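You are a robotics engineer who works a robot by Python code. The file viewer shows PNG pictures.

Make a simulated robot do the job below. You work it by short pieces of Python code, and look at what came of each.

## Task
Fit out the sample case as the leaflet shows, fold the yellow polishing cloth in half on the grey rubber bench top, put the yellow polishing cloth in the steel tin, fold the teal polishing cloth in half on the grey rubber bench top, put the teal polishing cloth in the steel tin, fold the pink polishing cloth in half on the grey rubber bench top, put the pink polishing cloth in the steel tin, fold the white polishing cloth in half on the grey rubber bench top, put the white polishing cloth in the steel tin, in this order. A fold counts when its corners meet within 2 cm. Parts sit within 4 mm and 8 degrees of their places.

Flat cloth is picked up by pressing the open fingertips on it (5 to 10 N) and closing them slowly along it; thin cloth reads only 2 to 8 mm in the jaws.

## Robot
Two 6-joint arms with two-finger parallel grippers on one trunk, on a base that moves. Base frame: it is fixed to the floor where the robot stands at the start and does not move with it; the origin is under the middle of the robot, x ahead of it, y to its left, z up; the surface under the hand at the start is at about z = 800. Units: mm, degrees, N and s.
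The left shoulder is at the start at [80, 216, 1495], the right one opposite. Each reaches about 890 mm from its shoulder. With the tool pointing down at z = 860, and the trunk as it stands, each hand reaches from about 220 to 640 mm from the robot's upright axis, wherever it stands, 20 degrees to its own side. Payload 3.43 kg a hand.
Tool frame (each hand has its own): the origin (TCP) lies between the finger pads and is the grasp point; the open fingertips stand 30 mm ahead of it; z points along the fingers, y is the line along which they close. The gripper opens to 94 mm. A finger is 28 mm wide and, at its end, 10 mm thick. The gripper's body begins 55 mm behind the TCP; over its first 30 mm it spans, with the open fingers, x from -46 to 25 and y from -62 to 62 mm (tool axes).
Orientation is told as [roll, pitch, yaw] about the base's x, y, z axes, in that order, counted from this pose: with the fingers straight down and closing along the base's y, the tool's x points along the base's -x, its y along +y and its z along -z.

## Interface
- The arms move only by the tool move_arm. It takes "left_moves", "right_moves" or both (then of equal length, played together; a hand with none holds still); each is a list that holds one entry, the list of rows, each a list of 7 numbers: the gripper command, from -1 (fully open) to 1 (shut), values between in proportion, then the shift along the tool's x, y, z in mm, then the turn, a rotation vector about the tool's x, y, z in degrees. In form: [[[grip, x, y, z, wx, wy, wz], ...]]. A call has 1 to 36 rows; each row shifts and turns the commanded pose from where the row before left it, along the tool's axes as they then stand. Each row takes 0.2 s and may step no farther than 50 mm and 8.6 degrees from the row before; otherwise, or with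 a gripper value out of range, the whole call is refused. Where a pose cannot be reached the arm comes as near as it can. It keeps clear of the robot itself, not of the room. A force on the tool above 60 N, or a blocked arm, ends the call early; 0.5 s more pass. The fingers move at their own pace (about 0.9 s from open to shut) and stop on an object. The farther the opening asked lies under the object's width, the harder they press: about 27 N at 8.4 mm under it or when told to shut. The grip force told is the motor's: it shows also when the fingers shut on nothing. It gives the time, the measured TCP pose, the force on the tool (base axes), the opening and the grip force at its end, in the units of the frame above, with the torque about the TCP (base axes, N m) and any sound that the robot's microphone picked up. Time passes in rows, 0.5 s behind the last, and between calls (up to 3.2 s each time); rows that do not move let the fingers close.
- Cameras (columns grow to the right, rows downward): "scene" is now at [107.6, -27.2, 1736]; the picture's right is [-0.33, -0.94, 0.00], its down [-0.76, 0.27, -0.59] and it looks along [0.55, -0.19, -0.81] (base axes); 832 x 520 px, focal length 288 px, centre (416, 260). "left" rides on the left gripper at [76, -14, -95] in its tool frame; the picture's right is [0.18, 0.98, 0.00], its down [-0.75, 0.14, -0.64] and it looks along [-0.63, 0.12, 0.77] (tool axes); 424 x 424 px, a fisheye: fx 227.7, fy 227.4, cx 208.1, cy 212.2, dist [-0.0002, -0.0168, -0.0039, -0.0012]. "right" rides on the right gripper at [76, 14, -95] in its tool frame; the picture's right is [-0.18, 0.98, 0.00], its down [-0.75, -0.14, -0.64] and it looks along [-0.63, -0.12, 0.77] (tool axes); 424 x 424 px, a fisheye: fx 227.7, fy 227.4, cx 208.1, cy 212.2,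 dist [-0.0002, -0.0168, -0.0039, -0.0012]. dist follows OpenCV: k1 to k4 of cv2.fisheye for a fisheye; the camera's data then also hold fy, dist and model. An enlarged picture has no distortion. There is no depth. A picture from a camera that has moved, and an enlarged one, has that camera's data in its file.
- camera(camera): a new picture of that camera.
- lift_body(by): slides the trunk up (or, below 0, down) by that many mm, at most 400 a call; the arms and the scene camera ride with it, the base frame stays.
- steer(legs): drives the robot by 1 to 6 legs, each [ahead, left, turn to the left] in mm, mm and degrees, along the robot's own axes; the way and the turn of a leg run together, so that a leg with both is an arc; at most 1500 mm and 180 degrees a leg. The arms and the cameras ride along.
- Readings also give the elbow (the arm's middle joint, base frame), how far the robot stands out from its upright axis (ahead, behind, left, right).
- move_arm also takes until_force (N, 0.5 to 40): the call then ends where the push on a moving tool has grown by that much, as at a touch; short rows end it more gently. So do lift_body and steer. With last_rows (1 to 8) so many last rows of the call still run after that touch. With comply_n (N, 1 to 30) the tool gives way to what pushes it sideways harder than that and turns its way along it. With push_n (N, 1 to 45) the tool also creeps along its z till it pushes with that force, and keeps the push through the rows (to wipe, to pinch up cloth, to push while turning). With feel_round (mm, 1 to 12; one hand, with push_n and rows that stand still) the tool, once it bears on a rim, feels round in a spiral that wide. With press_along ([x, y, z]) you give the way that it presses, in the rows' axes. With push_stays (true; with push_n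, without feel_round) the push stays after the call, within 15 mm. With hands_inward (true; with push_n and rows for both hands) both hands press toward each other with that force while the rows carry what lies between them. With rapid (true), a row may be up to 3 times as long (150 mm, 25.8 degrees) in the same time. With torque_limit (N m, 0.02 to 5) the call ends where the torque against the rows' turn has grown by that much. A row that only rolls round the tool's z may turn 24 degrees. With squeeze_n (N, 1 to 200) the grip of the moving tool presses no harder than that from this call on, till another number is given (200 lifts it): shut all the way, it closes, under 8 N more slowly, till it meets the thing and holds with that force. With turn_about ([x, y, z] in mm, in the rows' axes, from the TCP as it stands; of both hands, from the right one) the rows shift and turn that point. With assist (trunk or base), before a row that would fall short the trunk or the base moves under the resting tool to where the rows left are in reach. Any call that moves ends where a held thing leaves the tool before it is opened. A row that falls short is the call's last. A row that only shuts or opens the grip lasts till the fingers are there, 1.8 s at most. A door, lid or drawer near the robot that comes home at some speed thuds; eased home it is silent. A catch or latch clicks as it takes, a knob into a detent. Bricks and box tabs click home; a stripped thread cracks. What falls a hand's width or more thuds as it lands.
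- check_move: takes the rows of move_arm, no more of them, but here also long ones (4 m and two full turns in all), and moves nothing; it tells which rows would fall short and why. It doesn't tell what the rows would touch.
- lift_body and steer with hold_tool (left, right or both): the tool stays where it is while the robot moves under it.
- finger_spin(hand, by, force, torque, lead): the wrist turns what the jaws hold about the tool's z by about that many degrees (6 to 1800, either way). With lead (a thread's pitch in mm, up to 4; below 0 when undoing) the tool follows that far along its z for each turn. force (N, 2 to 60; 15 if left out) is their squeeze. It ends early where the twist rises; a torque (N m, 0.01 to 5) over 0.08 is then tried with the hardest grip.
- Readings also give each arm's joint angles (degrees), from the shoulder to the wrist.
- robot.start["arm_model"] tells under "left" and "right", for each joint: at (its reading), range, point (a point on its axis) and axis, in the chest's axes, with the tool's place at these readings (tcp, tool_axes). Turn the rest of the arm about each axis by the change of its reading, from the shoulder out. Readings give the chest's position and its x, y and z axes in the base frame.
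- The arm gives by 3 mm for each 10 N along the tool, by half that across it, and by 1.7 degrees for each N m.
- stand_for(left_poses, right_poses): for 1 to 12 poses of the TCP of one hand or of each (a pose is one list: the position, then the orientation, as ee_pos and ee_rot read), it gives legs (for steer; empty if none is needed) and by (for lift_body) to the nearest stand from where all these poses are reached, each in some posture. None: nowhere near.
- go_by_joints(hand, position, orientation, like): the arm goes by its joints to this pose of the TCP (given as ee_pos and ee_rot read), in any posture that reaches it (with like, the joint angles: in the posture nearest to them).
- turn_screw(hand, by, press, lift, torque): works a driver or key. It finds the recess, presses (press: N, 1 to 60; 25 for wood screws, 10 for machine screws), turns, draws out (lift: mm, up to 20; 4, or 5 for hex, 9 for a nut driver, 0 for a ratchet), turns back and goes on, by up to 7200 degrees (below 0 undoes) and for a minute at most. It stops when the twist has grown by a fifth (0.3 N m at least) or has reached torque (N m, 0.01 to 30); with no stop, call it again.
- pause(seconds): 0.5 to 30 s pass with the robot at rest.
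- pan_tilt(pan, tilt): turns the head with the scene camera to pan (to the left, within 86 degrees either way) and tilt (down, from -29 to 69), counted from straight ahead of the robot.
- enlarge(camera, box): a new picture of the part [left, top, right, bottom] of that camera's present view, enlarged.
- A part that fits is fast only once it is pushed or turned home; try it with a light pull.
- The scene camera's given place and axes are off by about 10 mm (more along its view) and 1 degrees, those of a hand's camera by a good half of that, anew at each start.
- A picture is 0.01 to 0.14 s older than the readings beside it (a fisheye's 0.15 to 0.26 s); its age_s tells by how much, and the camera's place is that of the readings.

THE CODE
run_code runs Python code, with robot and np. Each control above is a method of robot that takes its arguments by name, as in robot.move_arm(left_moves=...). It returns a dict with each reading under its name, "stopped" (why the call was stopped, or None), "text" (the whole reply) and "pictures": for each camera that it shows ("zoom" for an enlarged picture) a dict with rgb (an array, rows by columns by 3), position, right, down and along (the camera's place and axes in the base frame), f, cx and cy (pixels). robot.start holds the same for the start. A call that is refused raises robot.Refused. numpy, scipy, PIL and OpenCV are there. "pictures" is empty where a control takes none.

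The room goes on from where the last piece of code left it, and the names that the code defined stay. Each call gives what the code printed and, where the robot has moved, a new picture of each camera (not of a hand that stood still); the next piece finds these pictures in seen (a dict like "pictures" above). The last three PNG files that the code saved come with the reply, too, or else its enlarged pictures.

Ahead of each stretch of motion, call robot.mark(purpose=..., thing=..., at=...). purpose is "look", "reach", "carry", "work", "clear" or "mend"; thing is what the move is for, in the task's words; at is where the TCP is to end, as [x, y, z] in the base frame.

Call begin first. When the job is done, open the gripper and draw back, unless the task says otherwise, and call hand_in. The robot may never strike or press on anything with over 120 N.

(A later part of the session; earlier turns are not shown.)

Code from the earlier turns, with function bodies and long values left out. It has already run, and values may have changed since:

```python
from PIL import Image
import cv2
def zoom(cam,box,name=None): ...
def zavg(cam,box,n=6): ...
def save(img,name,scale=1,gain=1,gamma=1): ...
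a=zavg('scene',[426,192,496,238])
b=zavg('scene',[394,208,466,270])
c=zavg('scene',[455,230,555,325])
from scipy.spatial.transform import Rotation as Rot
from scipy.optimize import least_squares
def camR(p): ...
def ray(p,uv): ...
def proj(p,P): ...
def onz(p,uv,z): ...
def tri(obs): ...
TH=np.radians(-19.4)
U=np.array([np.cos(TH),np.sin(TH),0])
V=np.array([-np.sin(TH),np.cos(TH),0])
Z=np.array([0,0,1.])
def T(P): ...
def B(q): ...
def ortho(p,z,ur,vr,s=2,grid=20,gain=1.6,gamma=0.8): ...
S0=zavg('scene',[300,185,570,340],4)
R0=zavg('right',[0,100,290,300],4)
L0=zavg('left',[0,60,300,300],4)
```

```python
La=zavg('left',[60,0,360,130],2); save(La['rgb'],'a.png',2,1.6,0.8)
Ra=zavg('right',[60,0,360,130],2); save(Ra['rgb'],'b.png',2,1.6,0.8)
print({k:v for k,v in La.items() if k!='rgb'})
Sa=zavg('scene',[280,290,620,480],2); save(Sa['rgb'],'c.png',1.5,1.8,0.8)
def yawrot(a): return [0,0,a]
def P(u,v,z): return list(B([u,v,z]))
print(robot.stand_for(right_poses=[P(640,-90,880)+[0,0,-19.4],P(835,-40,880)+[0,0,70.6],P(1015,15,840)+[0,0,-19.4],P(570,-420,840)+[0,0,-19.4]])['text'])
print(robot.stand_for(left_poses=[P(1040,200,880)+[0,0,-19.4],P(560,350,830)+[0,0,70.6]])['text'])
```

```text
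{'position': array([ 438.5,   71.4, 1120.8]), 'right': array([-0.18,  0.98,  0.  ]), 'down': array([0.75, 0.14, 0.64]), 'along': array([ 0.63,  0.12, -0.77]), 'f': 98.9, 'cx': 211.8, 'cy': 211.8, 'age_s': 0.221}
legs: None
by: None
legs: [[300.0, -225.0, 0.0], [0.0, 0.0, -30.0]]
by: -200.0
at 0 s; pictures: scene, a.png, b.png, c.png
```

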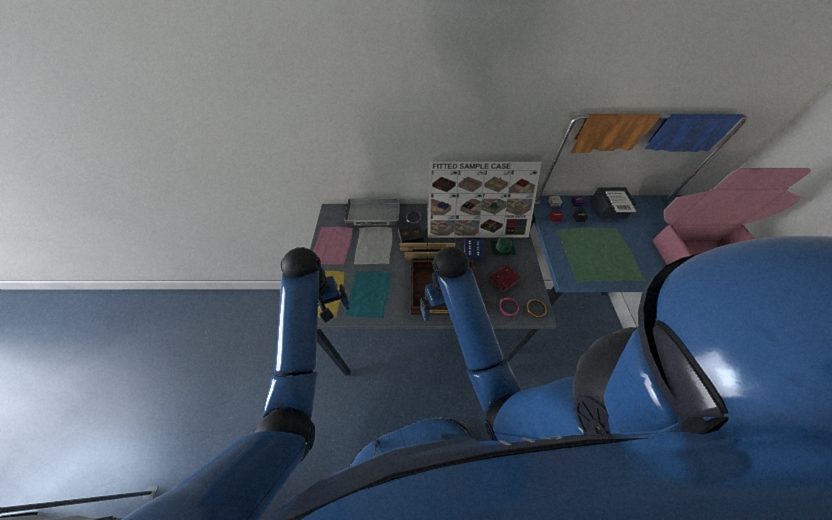

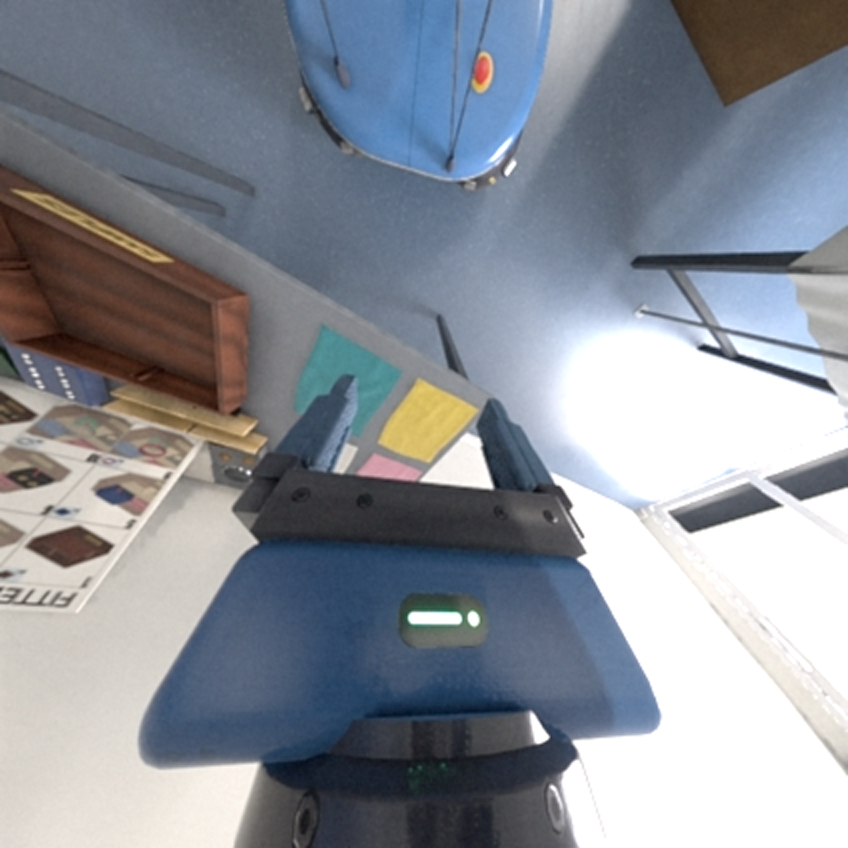

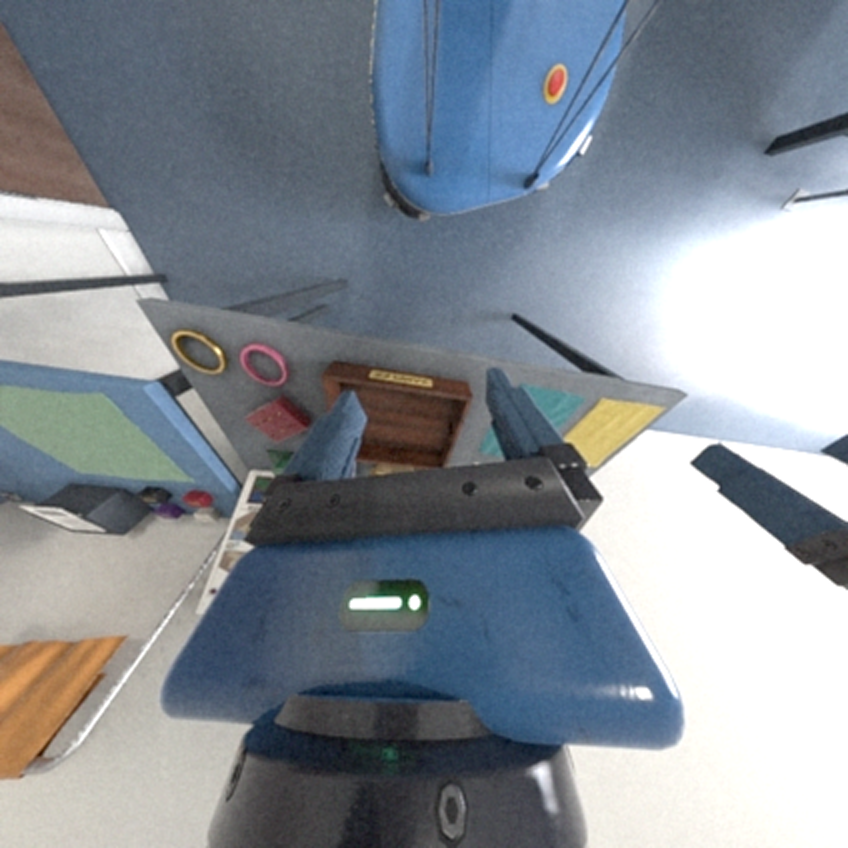

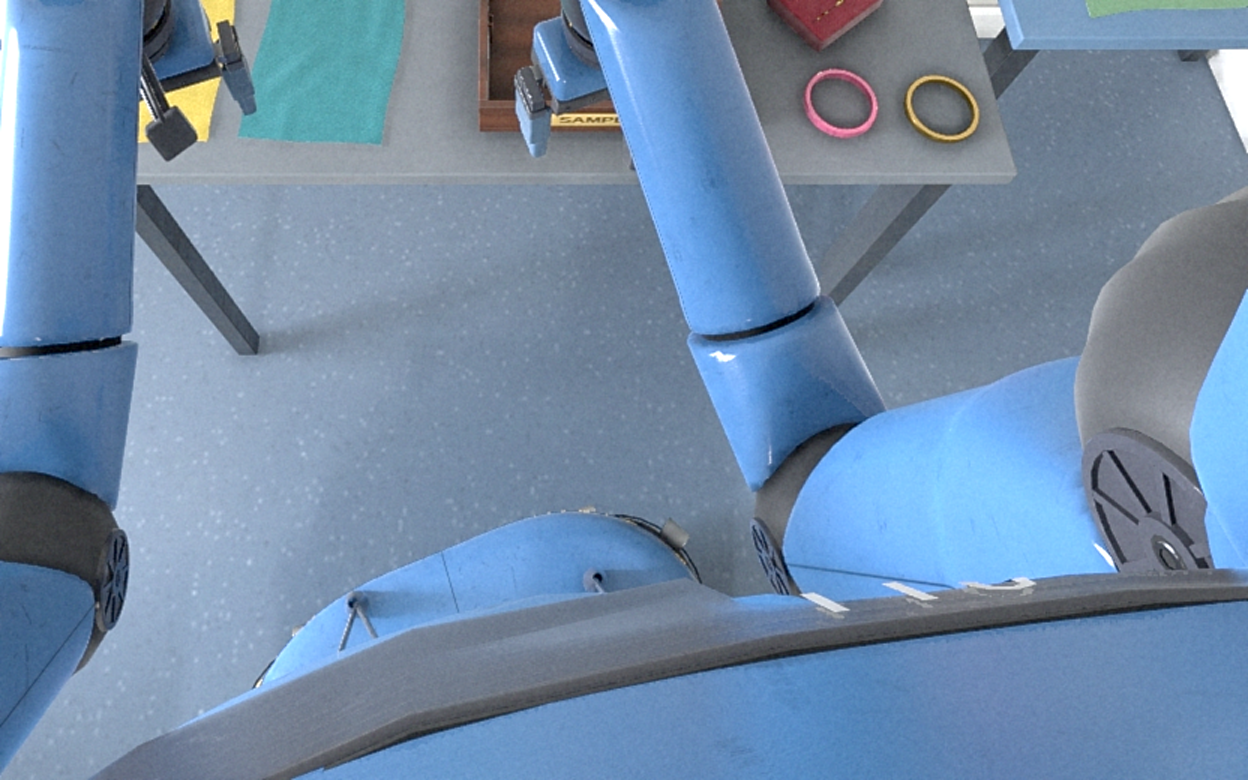

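```python
h=lambda x,y:(x/2,y/2)
aL,e=tri([(La,h(451,163)),(Ra,h(531,181))]);print(aL,e)
aR,e=tri([(La,h(341,72)),(Ra,h(430,168))]);print(aR,e)
def plane(p,a,b): 
    n=np.cross(ray(p,a),ray(p,b)); return n/np.linalg.norm(n)
for l,r in [(458,627),(492,660),(458,660),(492,627)]:
    d=np.cross(plane(La,h(451,163),h(l,0)),plane(Ra,h(531,181),h(r,0))); d/=d[2]
    print(l,r,d,aL+d*(780-aL[2]),aL+d*(1400-aL[2]))
# legs
print('leg L',T(onz(Sa,(248/1.5,352/1.5),0)),T(onz(La,h(438,316),0)),T(onz(Ra,h(514,316),0)))
print('leg R',T(onz(La,h(253,190),0)),T(onz(Ra,h(345,285),0)))
print('base front',tri([(La,h(412,171)),(Ra,h(491,203))]))
```

```text
[234.92 109.14 294.85] [6.084029360924345, 6.084029360924383]
[ 167.85 -154.83  317.95] [5.616519538012573, 5.616519538012533]
458 627 [-0.21 -0.14  1.  ] [133.37  43.   780.  ] [   3.59  -41.51 1400.  ]
492 660 [-0.23  0.01  1.  ] [122.04 116.21 780.  ] [ -22.22  125.24 1400.  ]
458 660 [-0.11 -0.12  1.  ] [179.68  52.61 780.  ] [ 109.07  -19.64 1400.  ]
492 627 [-0.45  0.04  1.  ] [ 14.75 129.36 780.  ] [-266.62  155.2  1400.  ]
leg L [551.56 405.33   0.  ] [549.63 390.39   0.  ] [533.19 408.69   0.  ]
leg R [ 539.49 -431.36    0.  ] [ 531.21 -426.62    0.  ]
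base front (array([257.09,  10.64, 267.72]), [10.05065626704416, 10.050656267044179])
at 0 s; pictures: none, as the robot has not moved
```

```python
for r in [425,439]:
    d=np.cross(plane(La,h(341,72),h(323,0)),plane(Ra,h(430,168),h(r,0))); d/=d[2]
    print(r,d,aR+d*(780-aR[2]))
AM=robot.start['arm_model']
JI=[0,1,3,4,5,6]
def fk(hand,q):
    m=AM[hand]; R=np.eye(3); t=np.zeros(3); pts=[]
    for i in JI:
        a=np.array(m['axis'][i]); a=a/np.linalg.norm(a); p=np.array(m['point'][i])
        pts.append(R@p+t)
        Ri=Rot.from_rotvec(a*np.radians(q[i]-m['at'][i])).as_matrix()
        t=t+R@(p-Ri@p); R=R@Ri
    return R@np.array(m['tcp'])+t, R@np.array(m['tool_axes']).T, pts
R00=np.diag([-1.,1,-1])
def rpy2R(r): return Rot.from_euler('xyz',r,degrees=True).as_matrix()@R00
def R2rpy(R): return Rot.from_matrix(R@R00).as_euler('xyz',degrees=True)
RT=Rot.from_euler('z',TH).as_matrix()
def ik(hand,pos,R,q0=None):
    m=AM[hand]; q0=np.array(m['at'] if q0 is None else q0,float)
    lo=np.array([m['range'][i][0] for i in JI]);hi=np.array([m['range'][i][1] for i in JI])
    def f(x):
        q=q0.copy();q[JI]=x;p,Rr,_=fk(hand,q)
        return np.r_[p-pos,200*Rot.from_matrix(Rr@R.T).as_rotvec()]
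    s=least_squares(f,np.clip(q0[JI],lo+1,hi-1),bounds=(lo,hi))
    q=q0.copy();q[JI]=s.x
    return q,np.linalg.norm(s.fun)
def reach(hand,u,v,z,yaw=0,pitch=0,st=(315,30,1420)):
    R=Rot.from_euler('z',yaw,degrees=True).as_matrix()@Rot.from_euler('y',pitch,degrees=True).as_matrix()@R00
    q,e=ik(hand,np.array([u-st[0],v-st[1],z-st[2]]),R); return q.round(0),round(e,1)
for H in (1400,1430):
  print(H)
  for nm,a in dict(div=('right',835,-35,860,90),divup=('right',835,-35,940,90),ctr=('right',640,-95,940,90),fl=('right',595,-40,930),fr=('right',595,-150,850),gold=('right',560,-420,832),black=('right',915,30,850,10),blackL=('left',915,30,850,10),silv=('right',1010,20,832,0,-30),silvL=('left',1010,20,832,0,-30),tin=('left',1040,205,850,0,-30),cl=('left',550,185,830,90),cl2=('left',950,355,830,90)).items():
    print(nm,reach(*a,**dict(st=(315,30,H))) if len(a)==6 else reach(*a,st=(315,30,H)))
```

```text
425 [-0.35  0.01  1.  ] [   7.89 -152.42  780.  ]
439 [-0.23  0.05  1.  ] [  60.98 -130.57  780.  ]
1400
div (array([-19.,  18.,   0.,  79.,   0., -96., -71.]), np.float64(0.0))
divup (array([ -19.,   19.,    0.,   91.,    0., -110.,  -71.]), np.float64(0.0))
ctr (array([ -20.,  -13.,    0.,  128.,    0., -115.,  -70.]), np.float64(3.2))
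fl (array([ -36.,  -15.,    0.,  129.,    0., -114.,   36.]), np.float64(0.0))
fr (array([-10., -24.,   0., 121.,   0., -97.,  10.]), np.float64(0.0))
gold (array([ 55., -11.,   0., 108.,  -0., -97., -55.]), np.float64(0.0))
black (array([-23.,  39.,   0.,  43.,   0., -81.,  13.]), np.float64(0.0))
blackL (array([-23.,  39.,   0.,  43.,   0., -81.,  33.]), np.float64(0.0))
silv (array([-22.,  41.,   0.,  29., -16., -43.,  31.]), np.float64(0.0))
silvL (array([-24.,  46.,   0.,  19., -19., -39.,  36.]), np.float64(0.0))
tin (array([ -4.,  35.,   0.,  43.,  -3., -49.,   6.]), np.float64(0.0))
cl (array([-21., -30.,   0., 121.,   0., -91., 111.]), np.float64(0.0))
cl2 (array([ 11.,  42.,   0.,  33.,  -0., -75.,  79.]), np.float64(0.0))
1430
div (array([-19.,  18.,   0.,  73.,   0., -91., -71.]), np.float64(0.0))
divup (array([ -19.,   18.,    0.,   87.,    0., -105.,  -71.]), np.float64(0.0))
ctr (array([ -20.,  -14.,    0.,  124.,    0., -110.,  -70.]), np.float64(0.0))
fl (array([ -36.,  -16.,    0.,  124.,    0., -108.,   36.]), np.float64(0.0))
fr (array([-10., -24.,   0., 116.,   0., -91.,  10.]), np.float64(0.0))
gold (array([ 55., -11.,   0., 102.,  -0., -91., -55.]), np.float64(0.0))
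black (array([-23.,  43.,   0.,  29.,   0., -72.,  13.]), np.float64(0.0))
blackL (array([-23.,  43.,   0.,  29.,   0., -72.,  33.]), np.float64(0.0))
silv (array([-22.,  47.,   0.,  12., -20., -31.,  36.]), np.float64(9.5))
silvL (array([-23.,  47.,   0.,  12., -21., -32.,  38.]), np.float64(15.1))
tin (array([ -4.,  40.,   0.,  29.,  -3., -39.,   6.]), np.float64(0.0))
cl (array([-21., -30.,   0., 115.,   0., -85., 111.]), np.float64(0.0))
cl2 (array([ 11.,  49.,   0.,  12.,  -0., -61.,  79.]), np.float64(4.8))
at 0 s; pictures: none, as the robot has not moved
```

```python
S=robot.start
def show(r,hands=('left','right')):
    global S
    S=r
    print('t',r.get('t'),'stopped',r['stopped'])
    for hd in hands:
        print(hd,'T',T(r[hd+'_ee_pos']),'rot',np.array(r[hd+'_ee_rot'])-[0,0,np.degrees(TH)],'F',T(r[hd+'_wrist_force']),'tq',r[hd+'_torque'],'w',r[hd+'_gripper_width'],'gf',r[hd+'_gripper_force'],'q',r[hd+'_joint angles'])
    print('chest',T(r['chest position']),'base',r['robot x, y, heading'])
    for k in r:
        if k not in robot.start: print(k,r[k])
robot.mark(purpose='reach',thing='long divider of the sample case',at=P(722,-185,940))
r=robot.steer(legs=[[100,0,-19.4],[200,8,0]]); print(r['text']); show(r)
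r=robot.pan_tilt(pan=0,tilt=62); show(r)
```

```text
t: 3.8
left_ee_pos: [802.8, -161.5, 1026.5]
left_ee_rot: [0.0, -0.1, -19.1]
left_wrist_force: [1.9, 0.5, 0.1]
left_torque: [-0.17, 0.18, -0.08]
left_gripper_width: 94.0
left_gripper_force: 0.1
left_joint angles: [-16.6, 17.0, 0.0, 92.5, 0.0, -109.5, 16.6]
left_elbow: [551.0, 20.0, 1160.0]
right_ee_pos: [603.5, -411.2, 1025.8]
right_ee_rot: [0.0, -0.1, -19.1]
right_wrist_force: [-0.7, -0.4, -1.6]
right_torque: [-0.02, -0.16, -0.03]
right_gripper_width: 94.0
right_gripper_force: 0.0
right_joint angles: [-0.1, -2.1, 0.0, 116.7, 0.0, -114.6, 0.1]
right_elbow: [317.0, -313.0, 1132.0]
trunk travel left (down, up): [-827.0, 13.0]
robot x, y, heading: [291.1, -75.5, -18.8]
stands out: [560.0, 380.0, 340.0, 360.0]
chest position: [287.9, -74.8, 1495.3]
chest axes: [[0.9453, -0.3263, 0.0013], [0.3263, 0.9453, 0.0003], [-0.0013, 0.0002, 1.0]]
head pan, tilt: [-19.4, 54.0]
t 3.8 stopped None
left T [ 810.86  114.33 1026.5 ] rot [ 0.  -0.1  0.3] F [1.63 1.1  0.1 ] tq [-0.17, 0.18, -0.08] w 94.0 gf 0.1 q [-16.6, 17.0, 0.0, 92.5, 0.0, -109.5, 16.6]
right T [ 705.82 -187.39 1025.8 ] rot [ 0.  -0.1  0.3] F [-0.53 -0.61 -1.6 ] tq [-0.02, -0.16, -0.03] w 94.0 gf 0.0 q [-0.1, -2.1, 0.0, 116.7, 0.0, -114.6, 0.1]
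chest [ 296.4    25.08 1495.3 ] base [291.1, -75.5, -18.8]
t 5.0 stopped None
left T [ 812.16  114.57 1025.8 ] rot [0.  0.  0.3] F [2.   1.24 0.4 ] tq [-0.15, 0.24, -0.09] w 94.0 gf 0.1 q [-16.6, 17.0, 0.0, 92.5, 0.0, -109.5, 16.6]
right T [ 707.3  -187.08 1025.4 ] rot [0.  0.  0.3] F [-0.61 -1.28 -1.9 ] tq [0.04, -0.18, -0.07] w 94.0 gf 0.0 q [-0.1, -2.1, 0.0, 116.7, 0.0, -114.6, 0.1]
chest [ 298.32   25.33 1495.3 ] base [291.3, -75.5, -18.8]
at 5 s; pictures: scene, right, left
```

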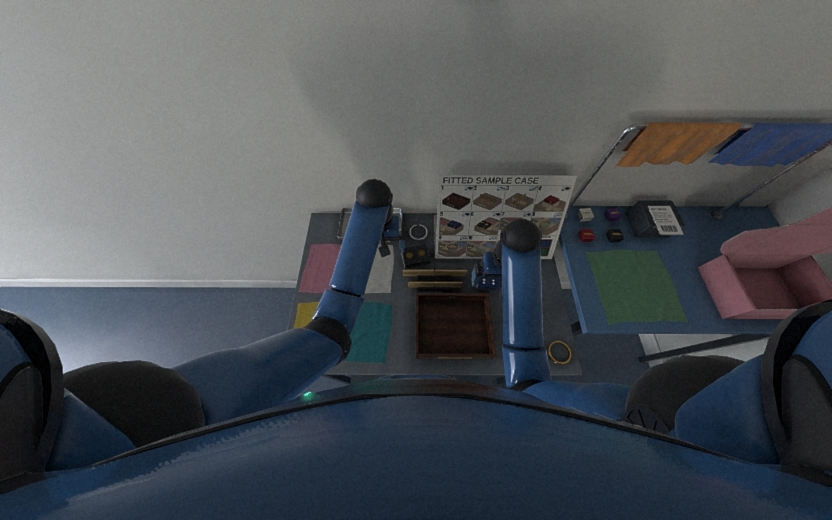

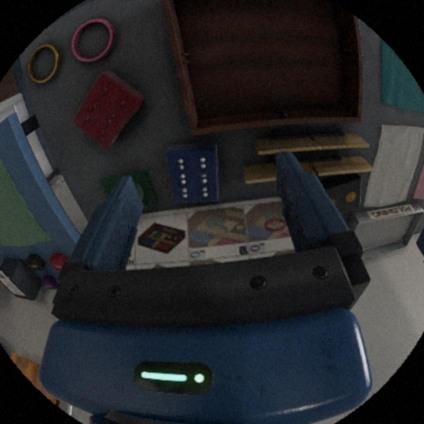

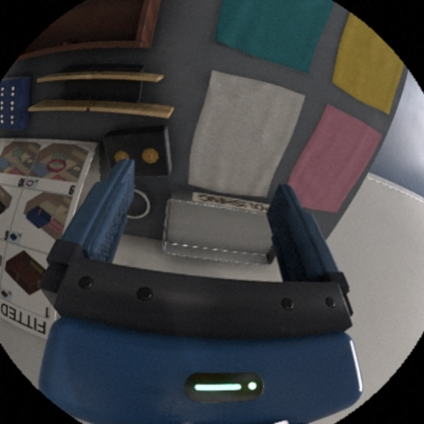

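```python
VW={}
def box_for(cam,pts,m=4,pic=None):
    p=pic or robot.camera(camera=cam)['pictures'][cam]
    uv=proj(p,B(np.array(pts,float)))
    W,H=(832,520) if cam=='scene' else (424,424)
    return [int(max(0,uv[:,0].min()-m)),int(max(0,uv[:,1].min()-m)),int(min(W,uv[:,0].max()+m+1)),int(min(H,uv[:,1].max()+m+1))]
def view(name,cam,box,n=4):
    z=zavg(cam,box,n); z['cam']=cam; z['name']=name
    if cam!='scene': z['tcp']=np.array(S[cam+'_ee_pos']); z['rot']=np.array(S[cam+'_ee_rot']); z['w']=S[cam+'_gripper_width']
    VW[name]=z; return z
def disp(z,fn,scale=2,gain=None,gamma=0.7,crop=None):
    im=z['rgb']
    if gain is None: gain=255/np.percentile(im,99.5)
    a=np.clip(255*(np.clip(im*gain/255,0,1))**gamma,0,255).astype(np.uint8)
    a=cv2.resize(a,None,fx=scale,fy=scale,interpolation=cv2.INTER_CUBIC)
    Image.fromarray(a).save(fn); return a
z=view('s1','scene',[380,260,530,365],6); disp(z,'a.png',2); print(z['f'])
z=view('r1','right',[150,0,385,215],6); disp(z,'b.png',3); print(z['f'])
z=view('l1','left',[0,0,200,190],6); disp(z,'c.png',3); print(z['f'])
```

```text
1428.2
166.6
201.1
at 5 s; pictures: a.png, b.png, c.png
```

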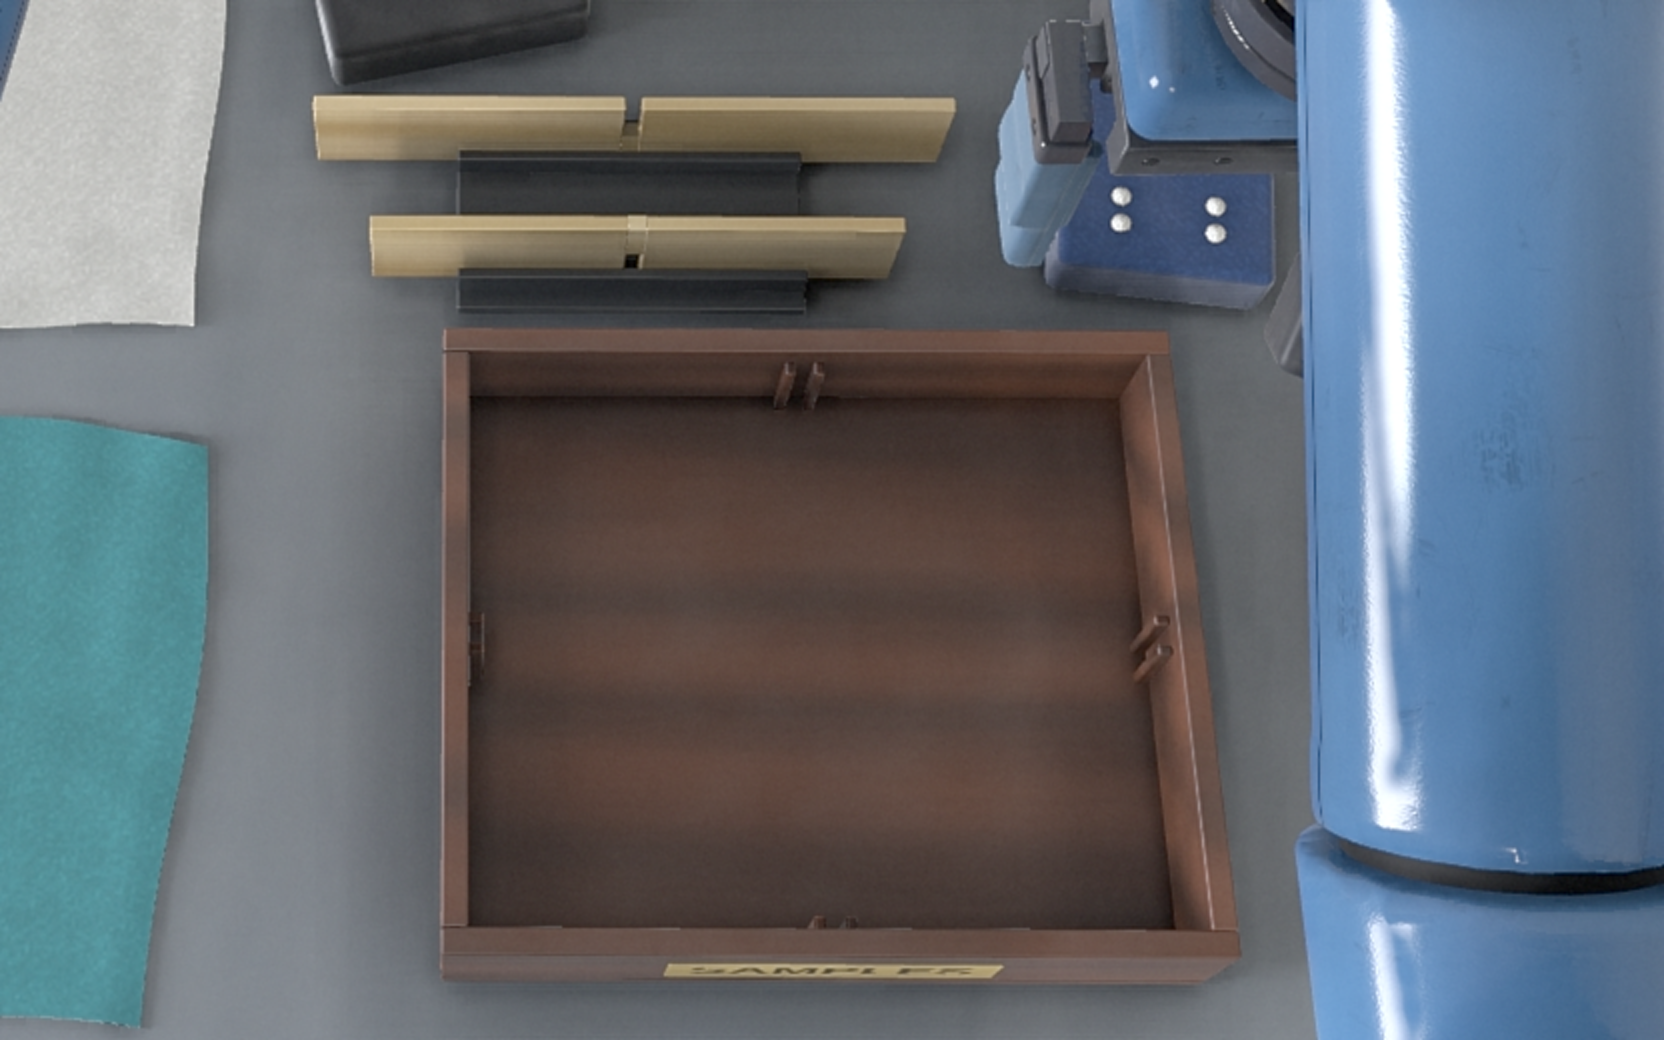

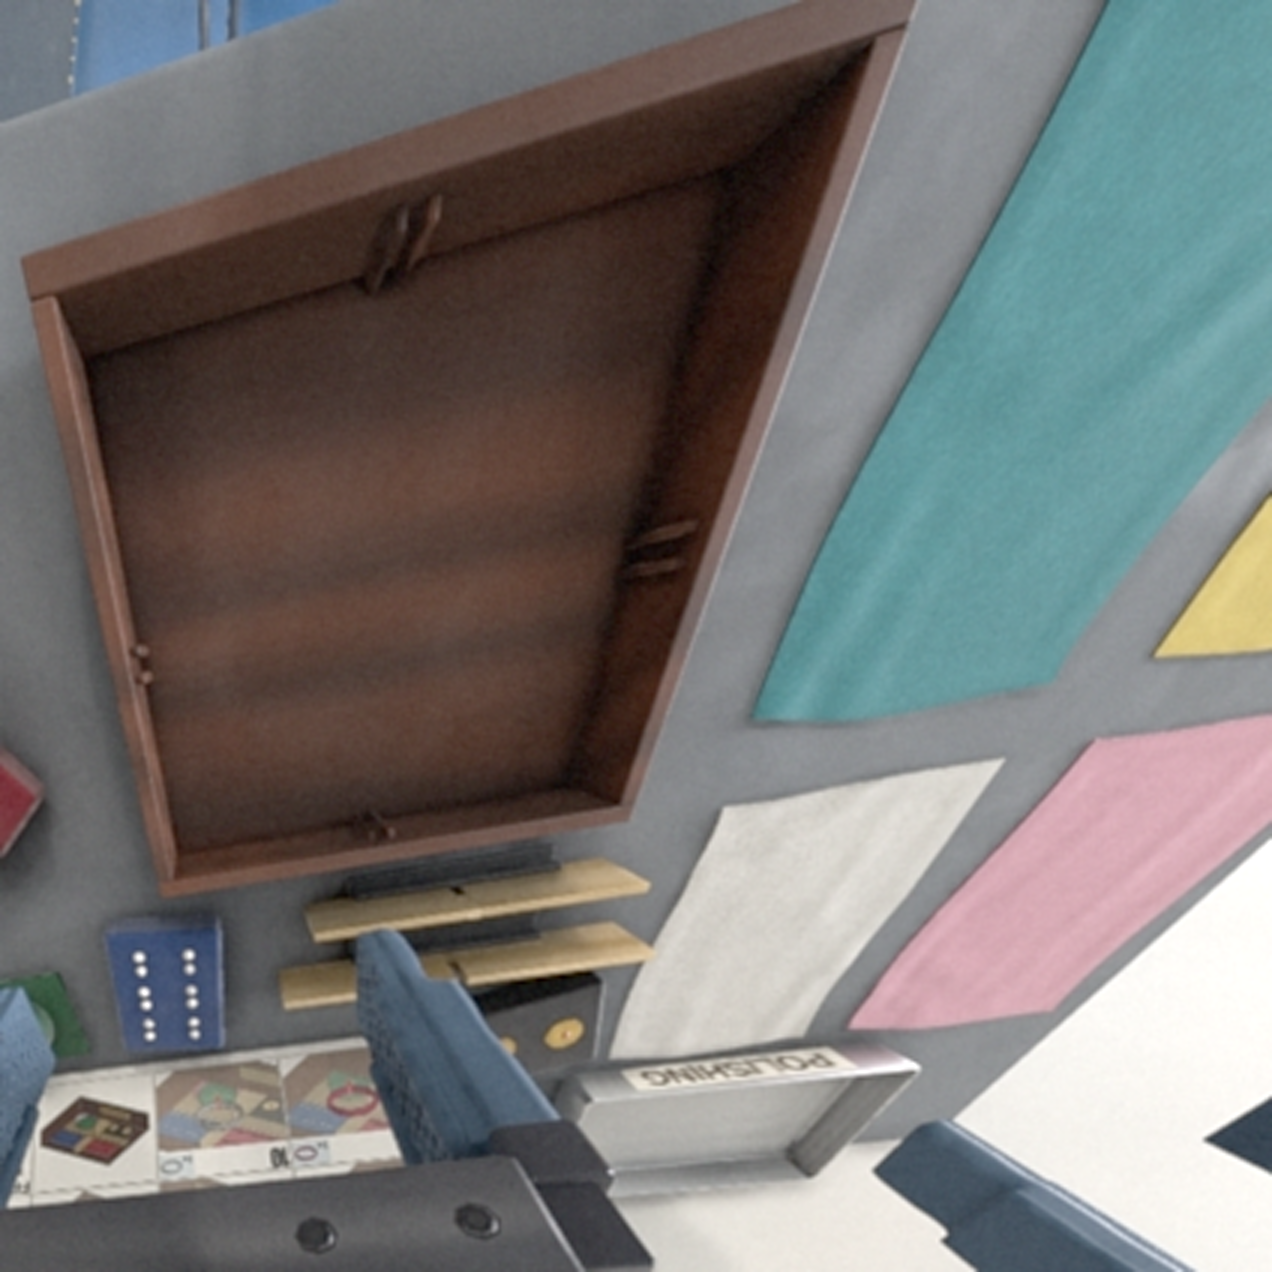

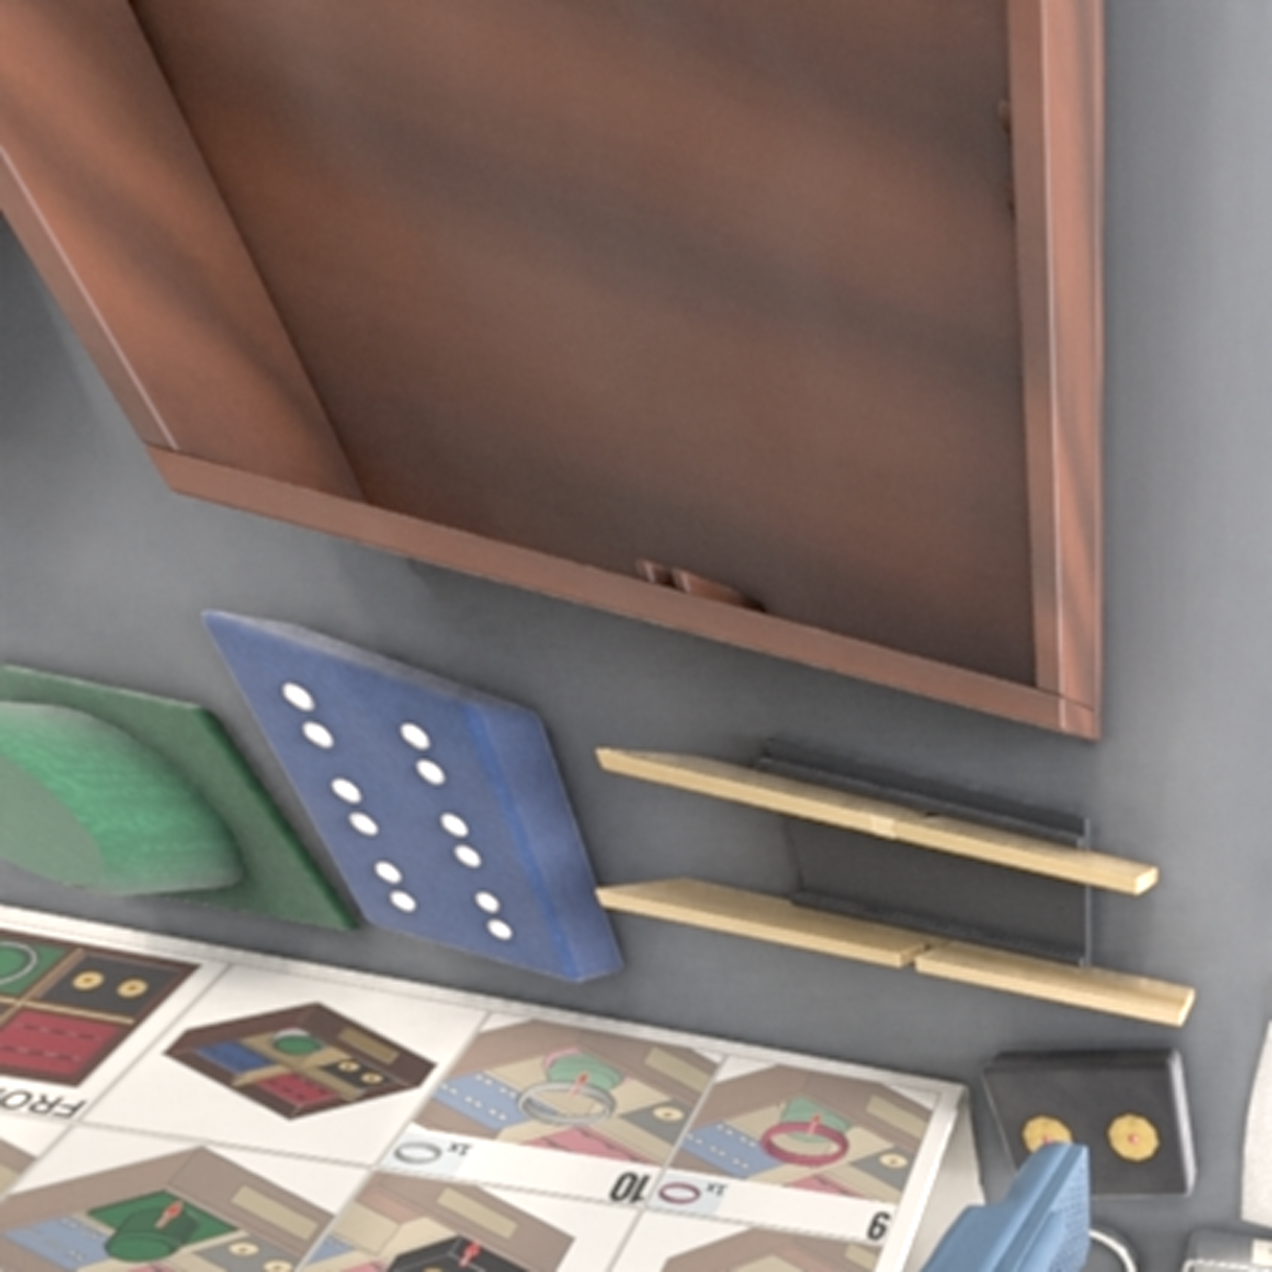

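```python
z=view('r1b','right',[155,85,385,215],6); disp(z,'a.png',3); print(z['f'])
z=view('r1c','right',[20,10,215,215],6); disp(z,'b.png',3); print(z['f'])
z=view('l1b','left',[90,50,320,260],6); disp(z,'c.png',3); print(z['f'])
z=view('s1b','scene',[290,200,460,310],6)
z=view('s1c','scene',[285,280,425,375],6)
z=view('r1d','right',[150,120,240,215],6)
```

```text
288.6
193.8
299.9
at 5 s; pictures: a.png, b.png, c.png
```

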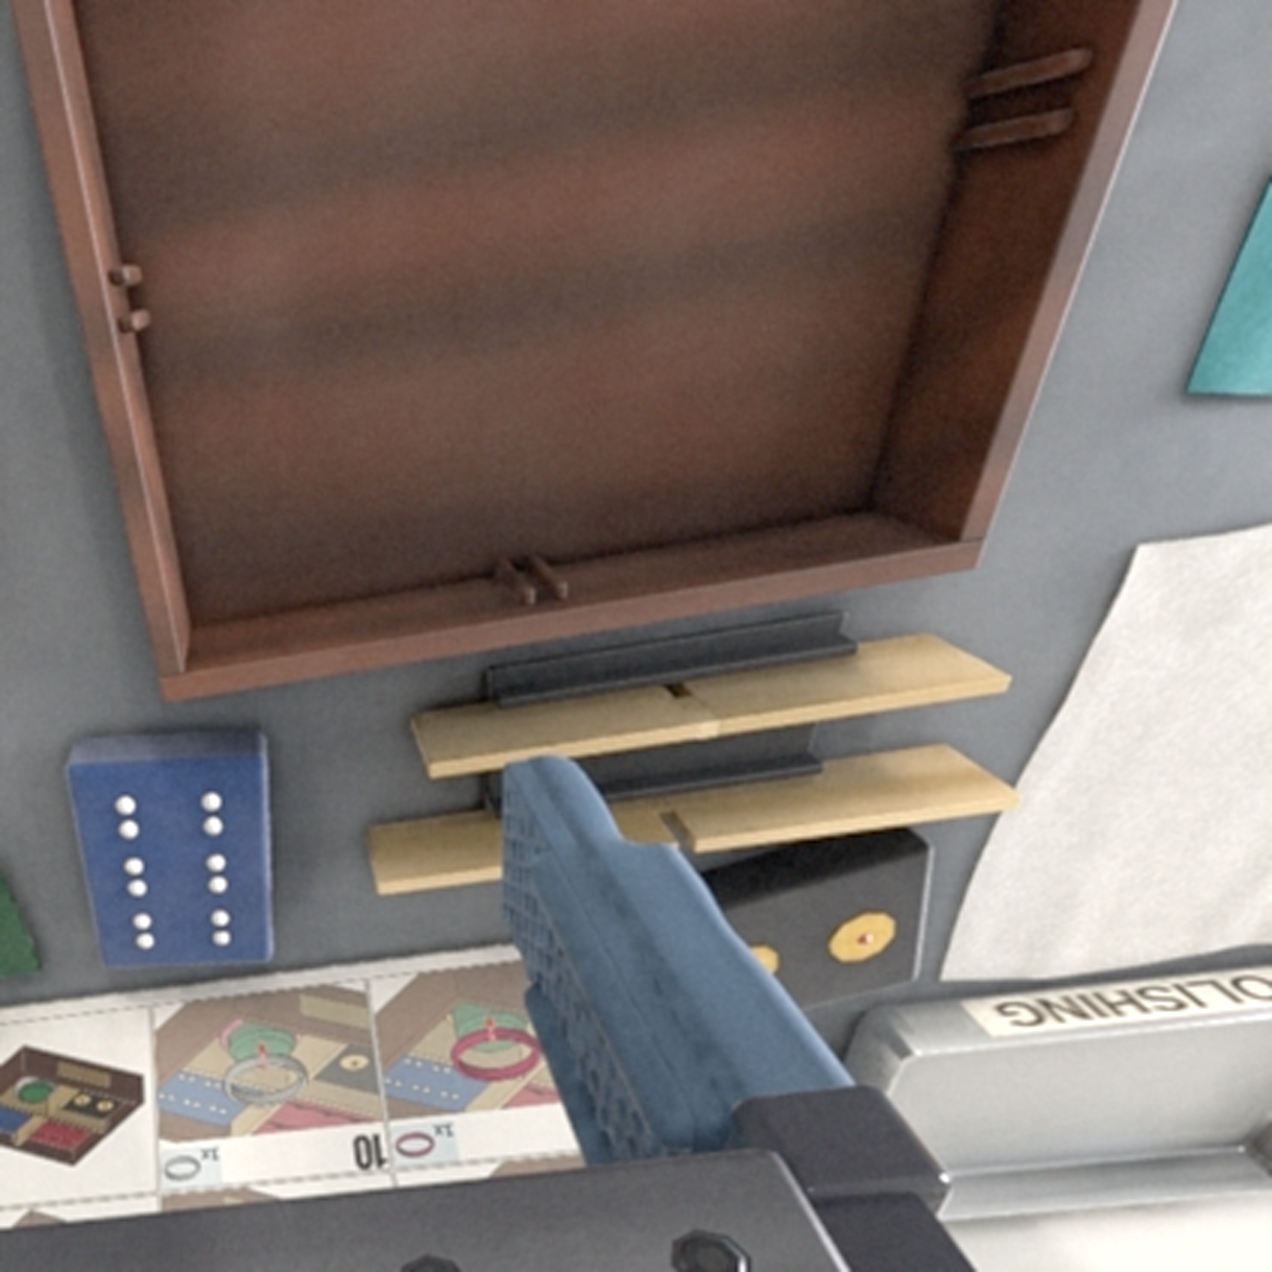

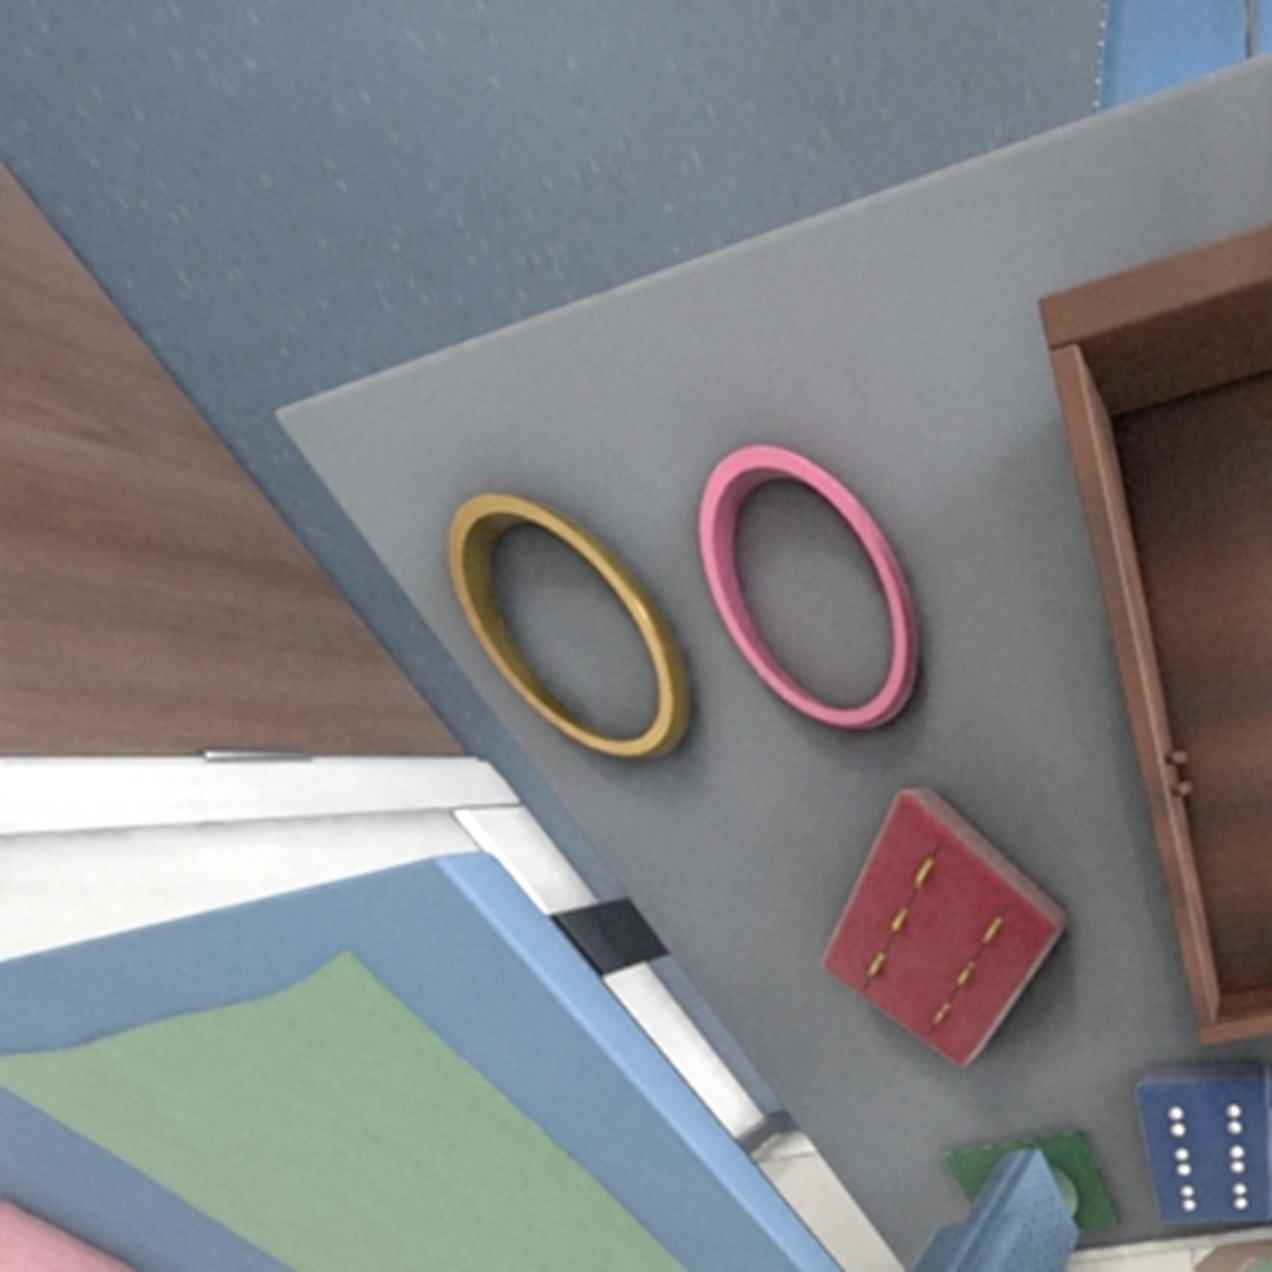

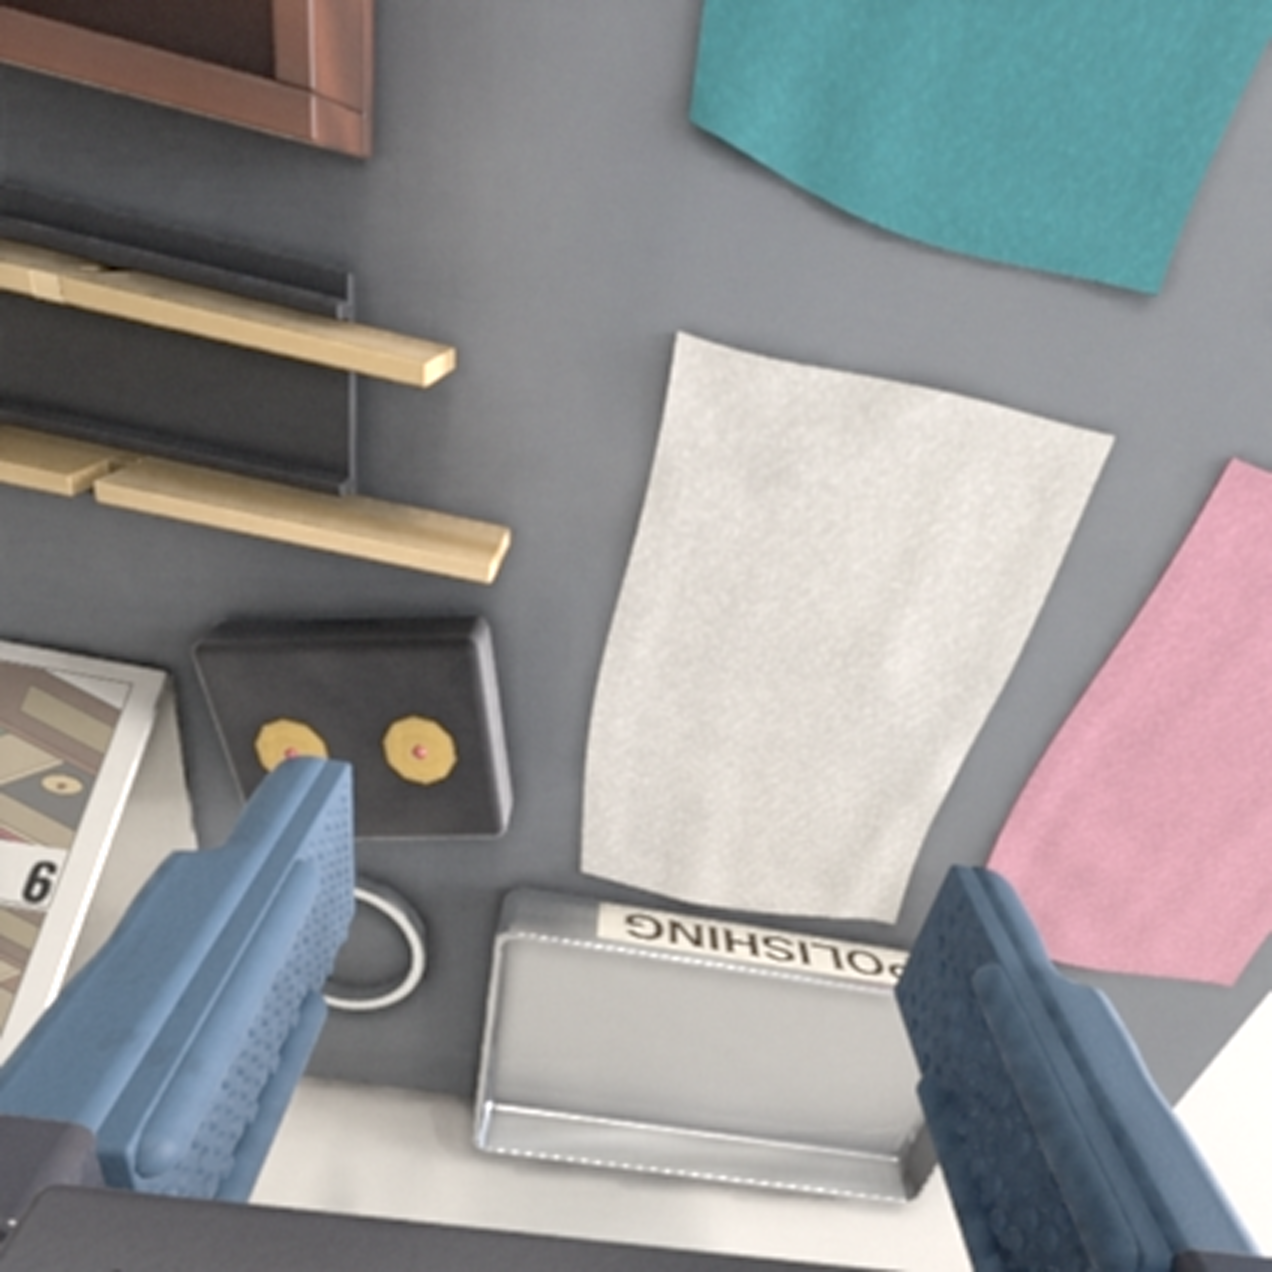

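```python
disp(VW['s1b'],'a.png',2);disp(VW['s1c'],'b.png',2);disp(VW['r1d'],'c.png',2)
```

```text
at 5 s; pictures: a.png, b.png, c.png
```

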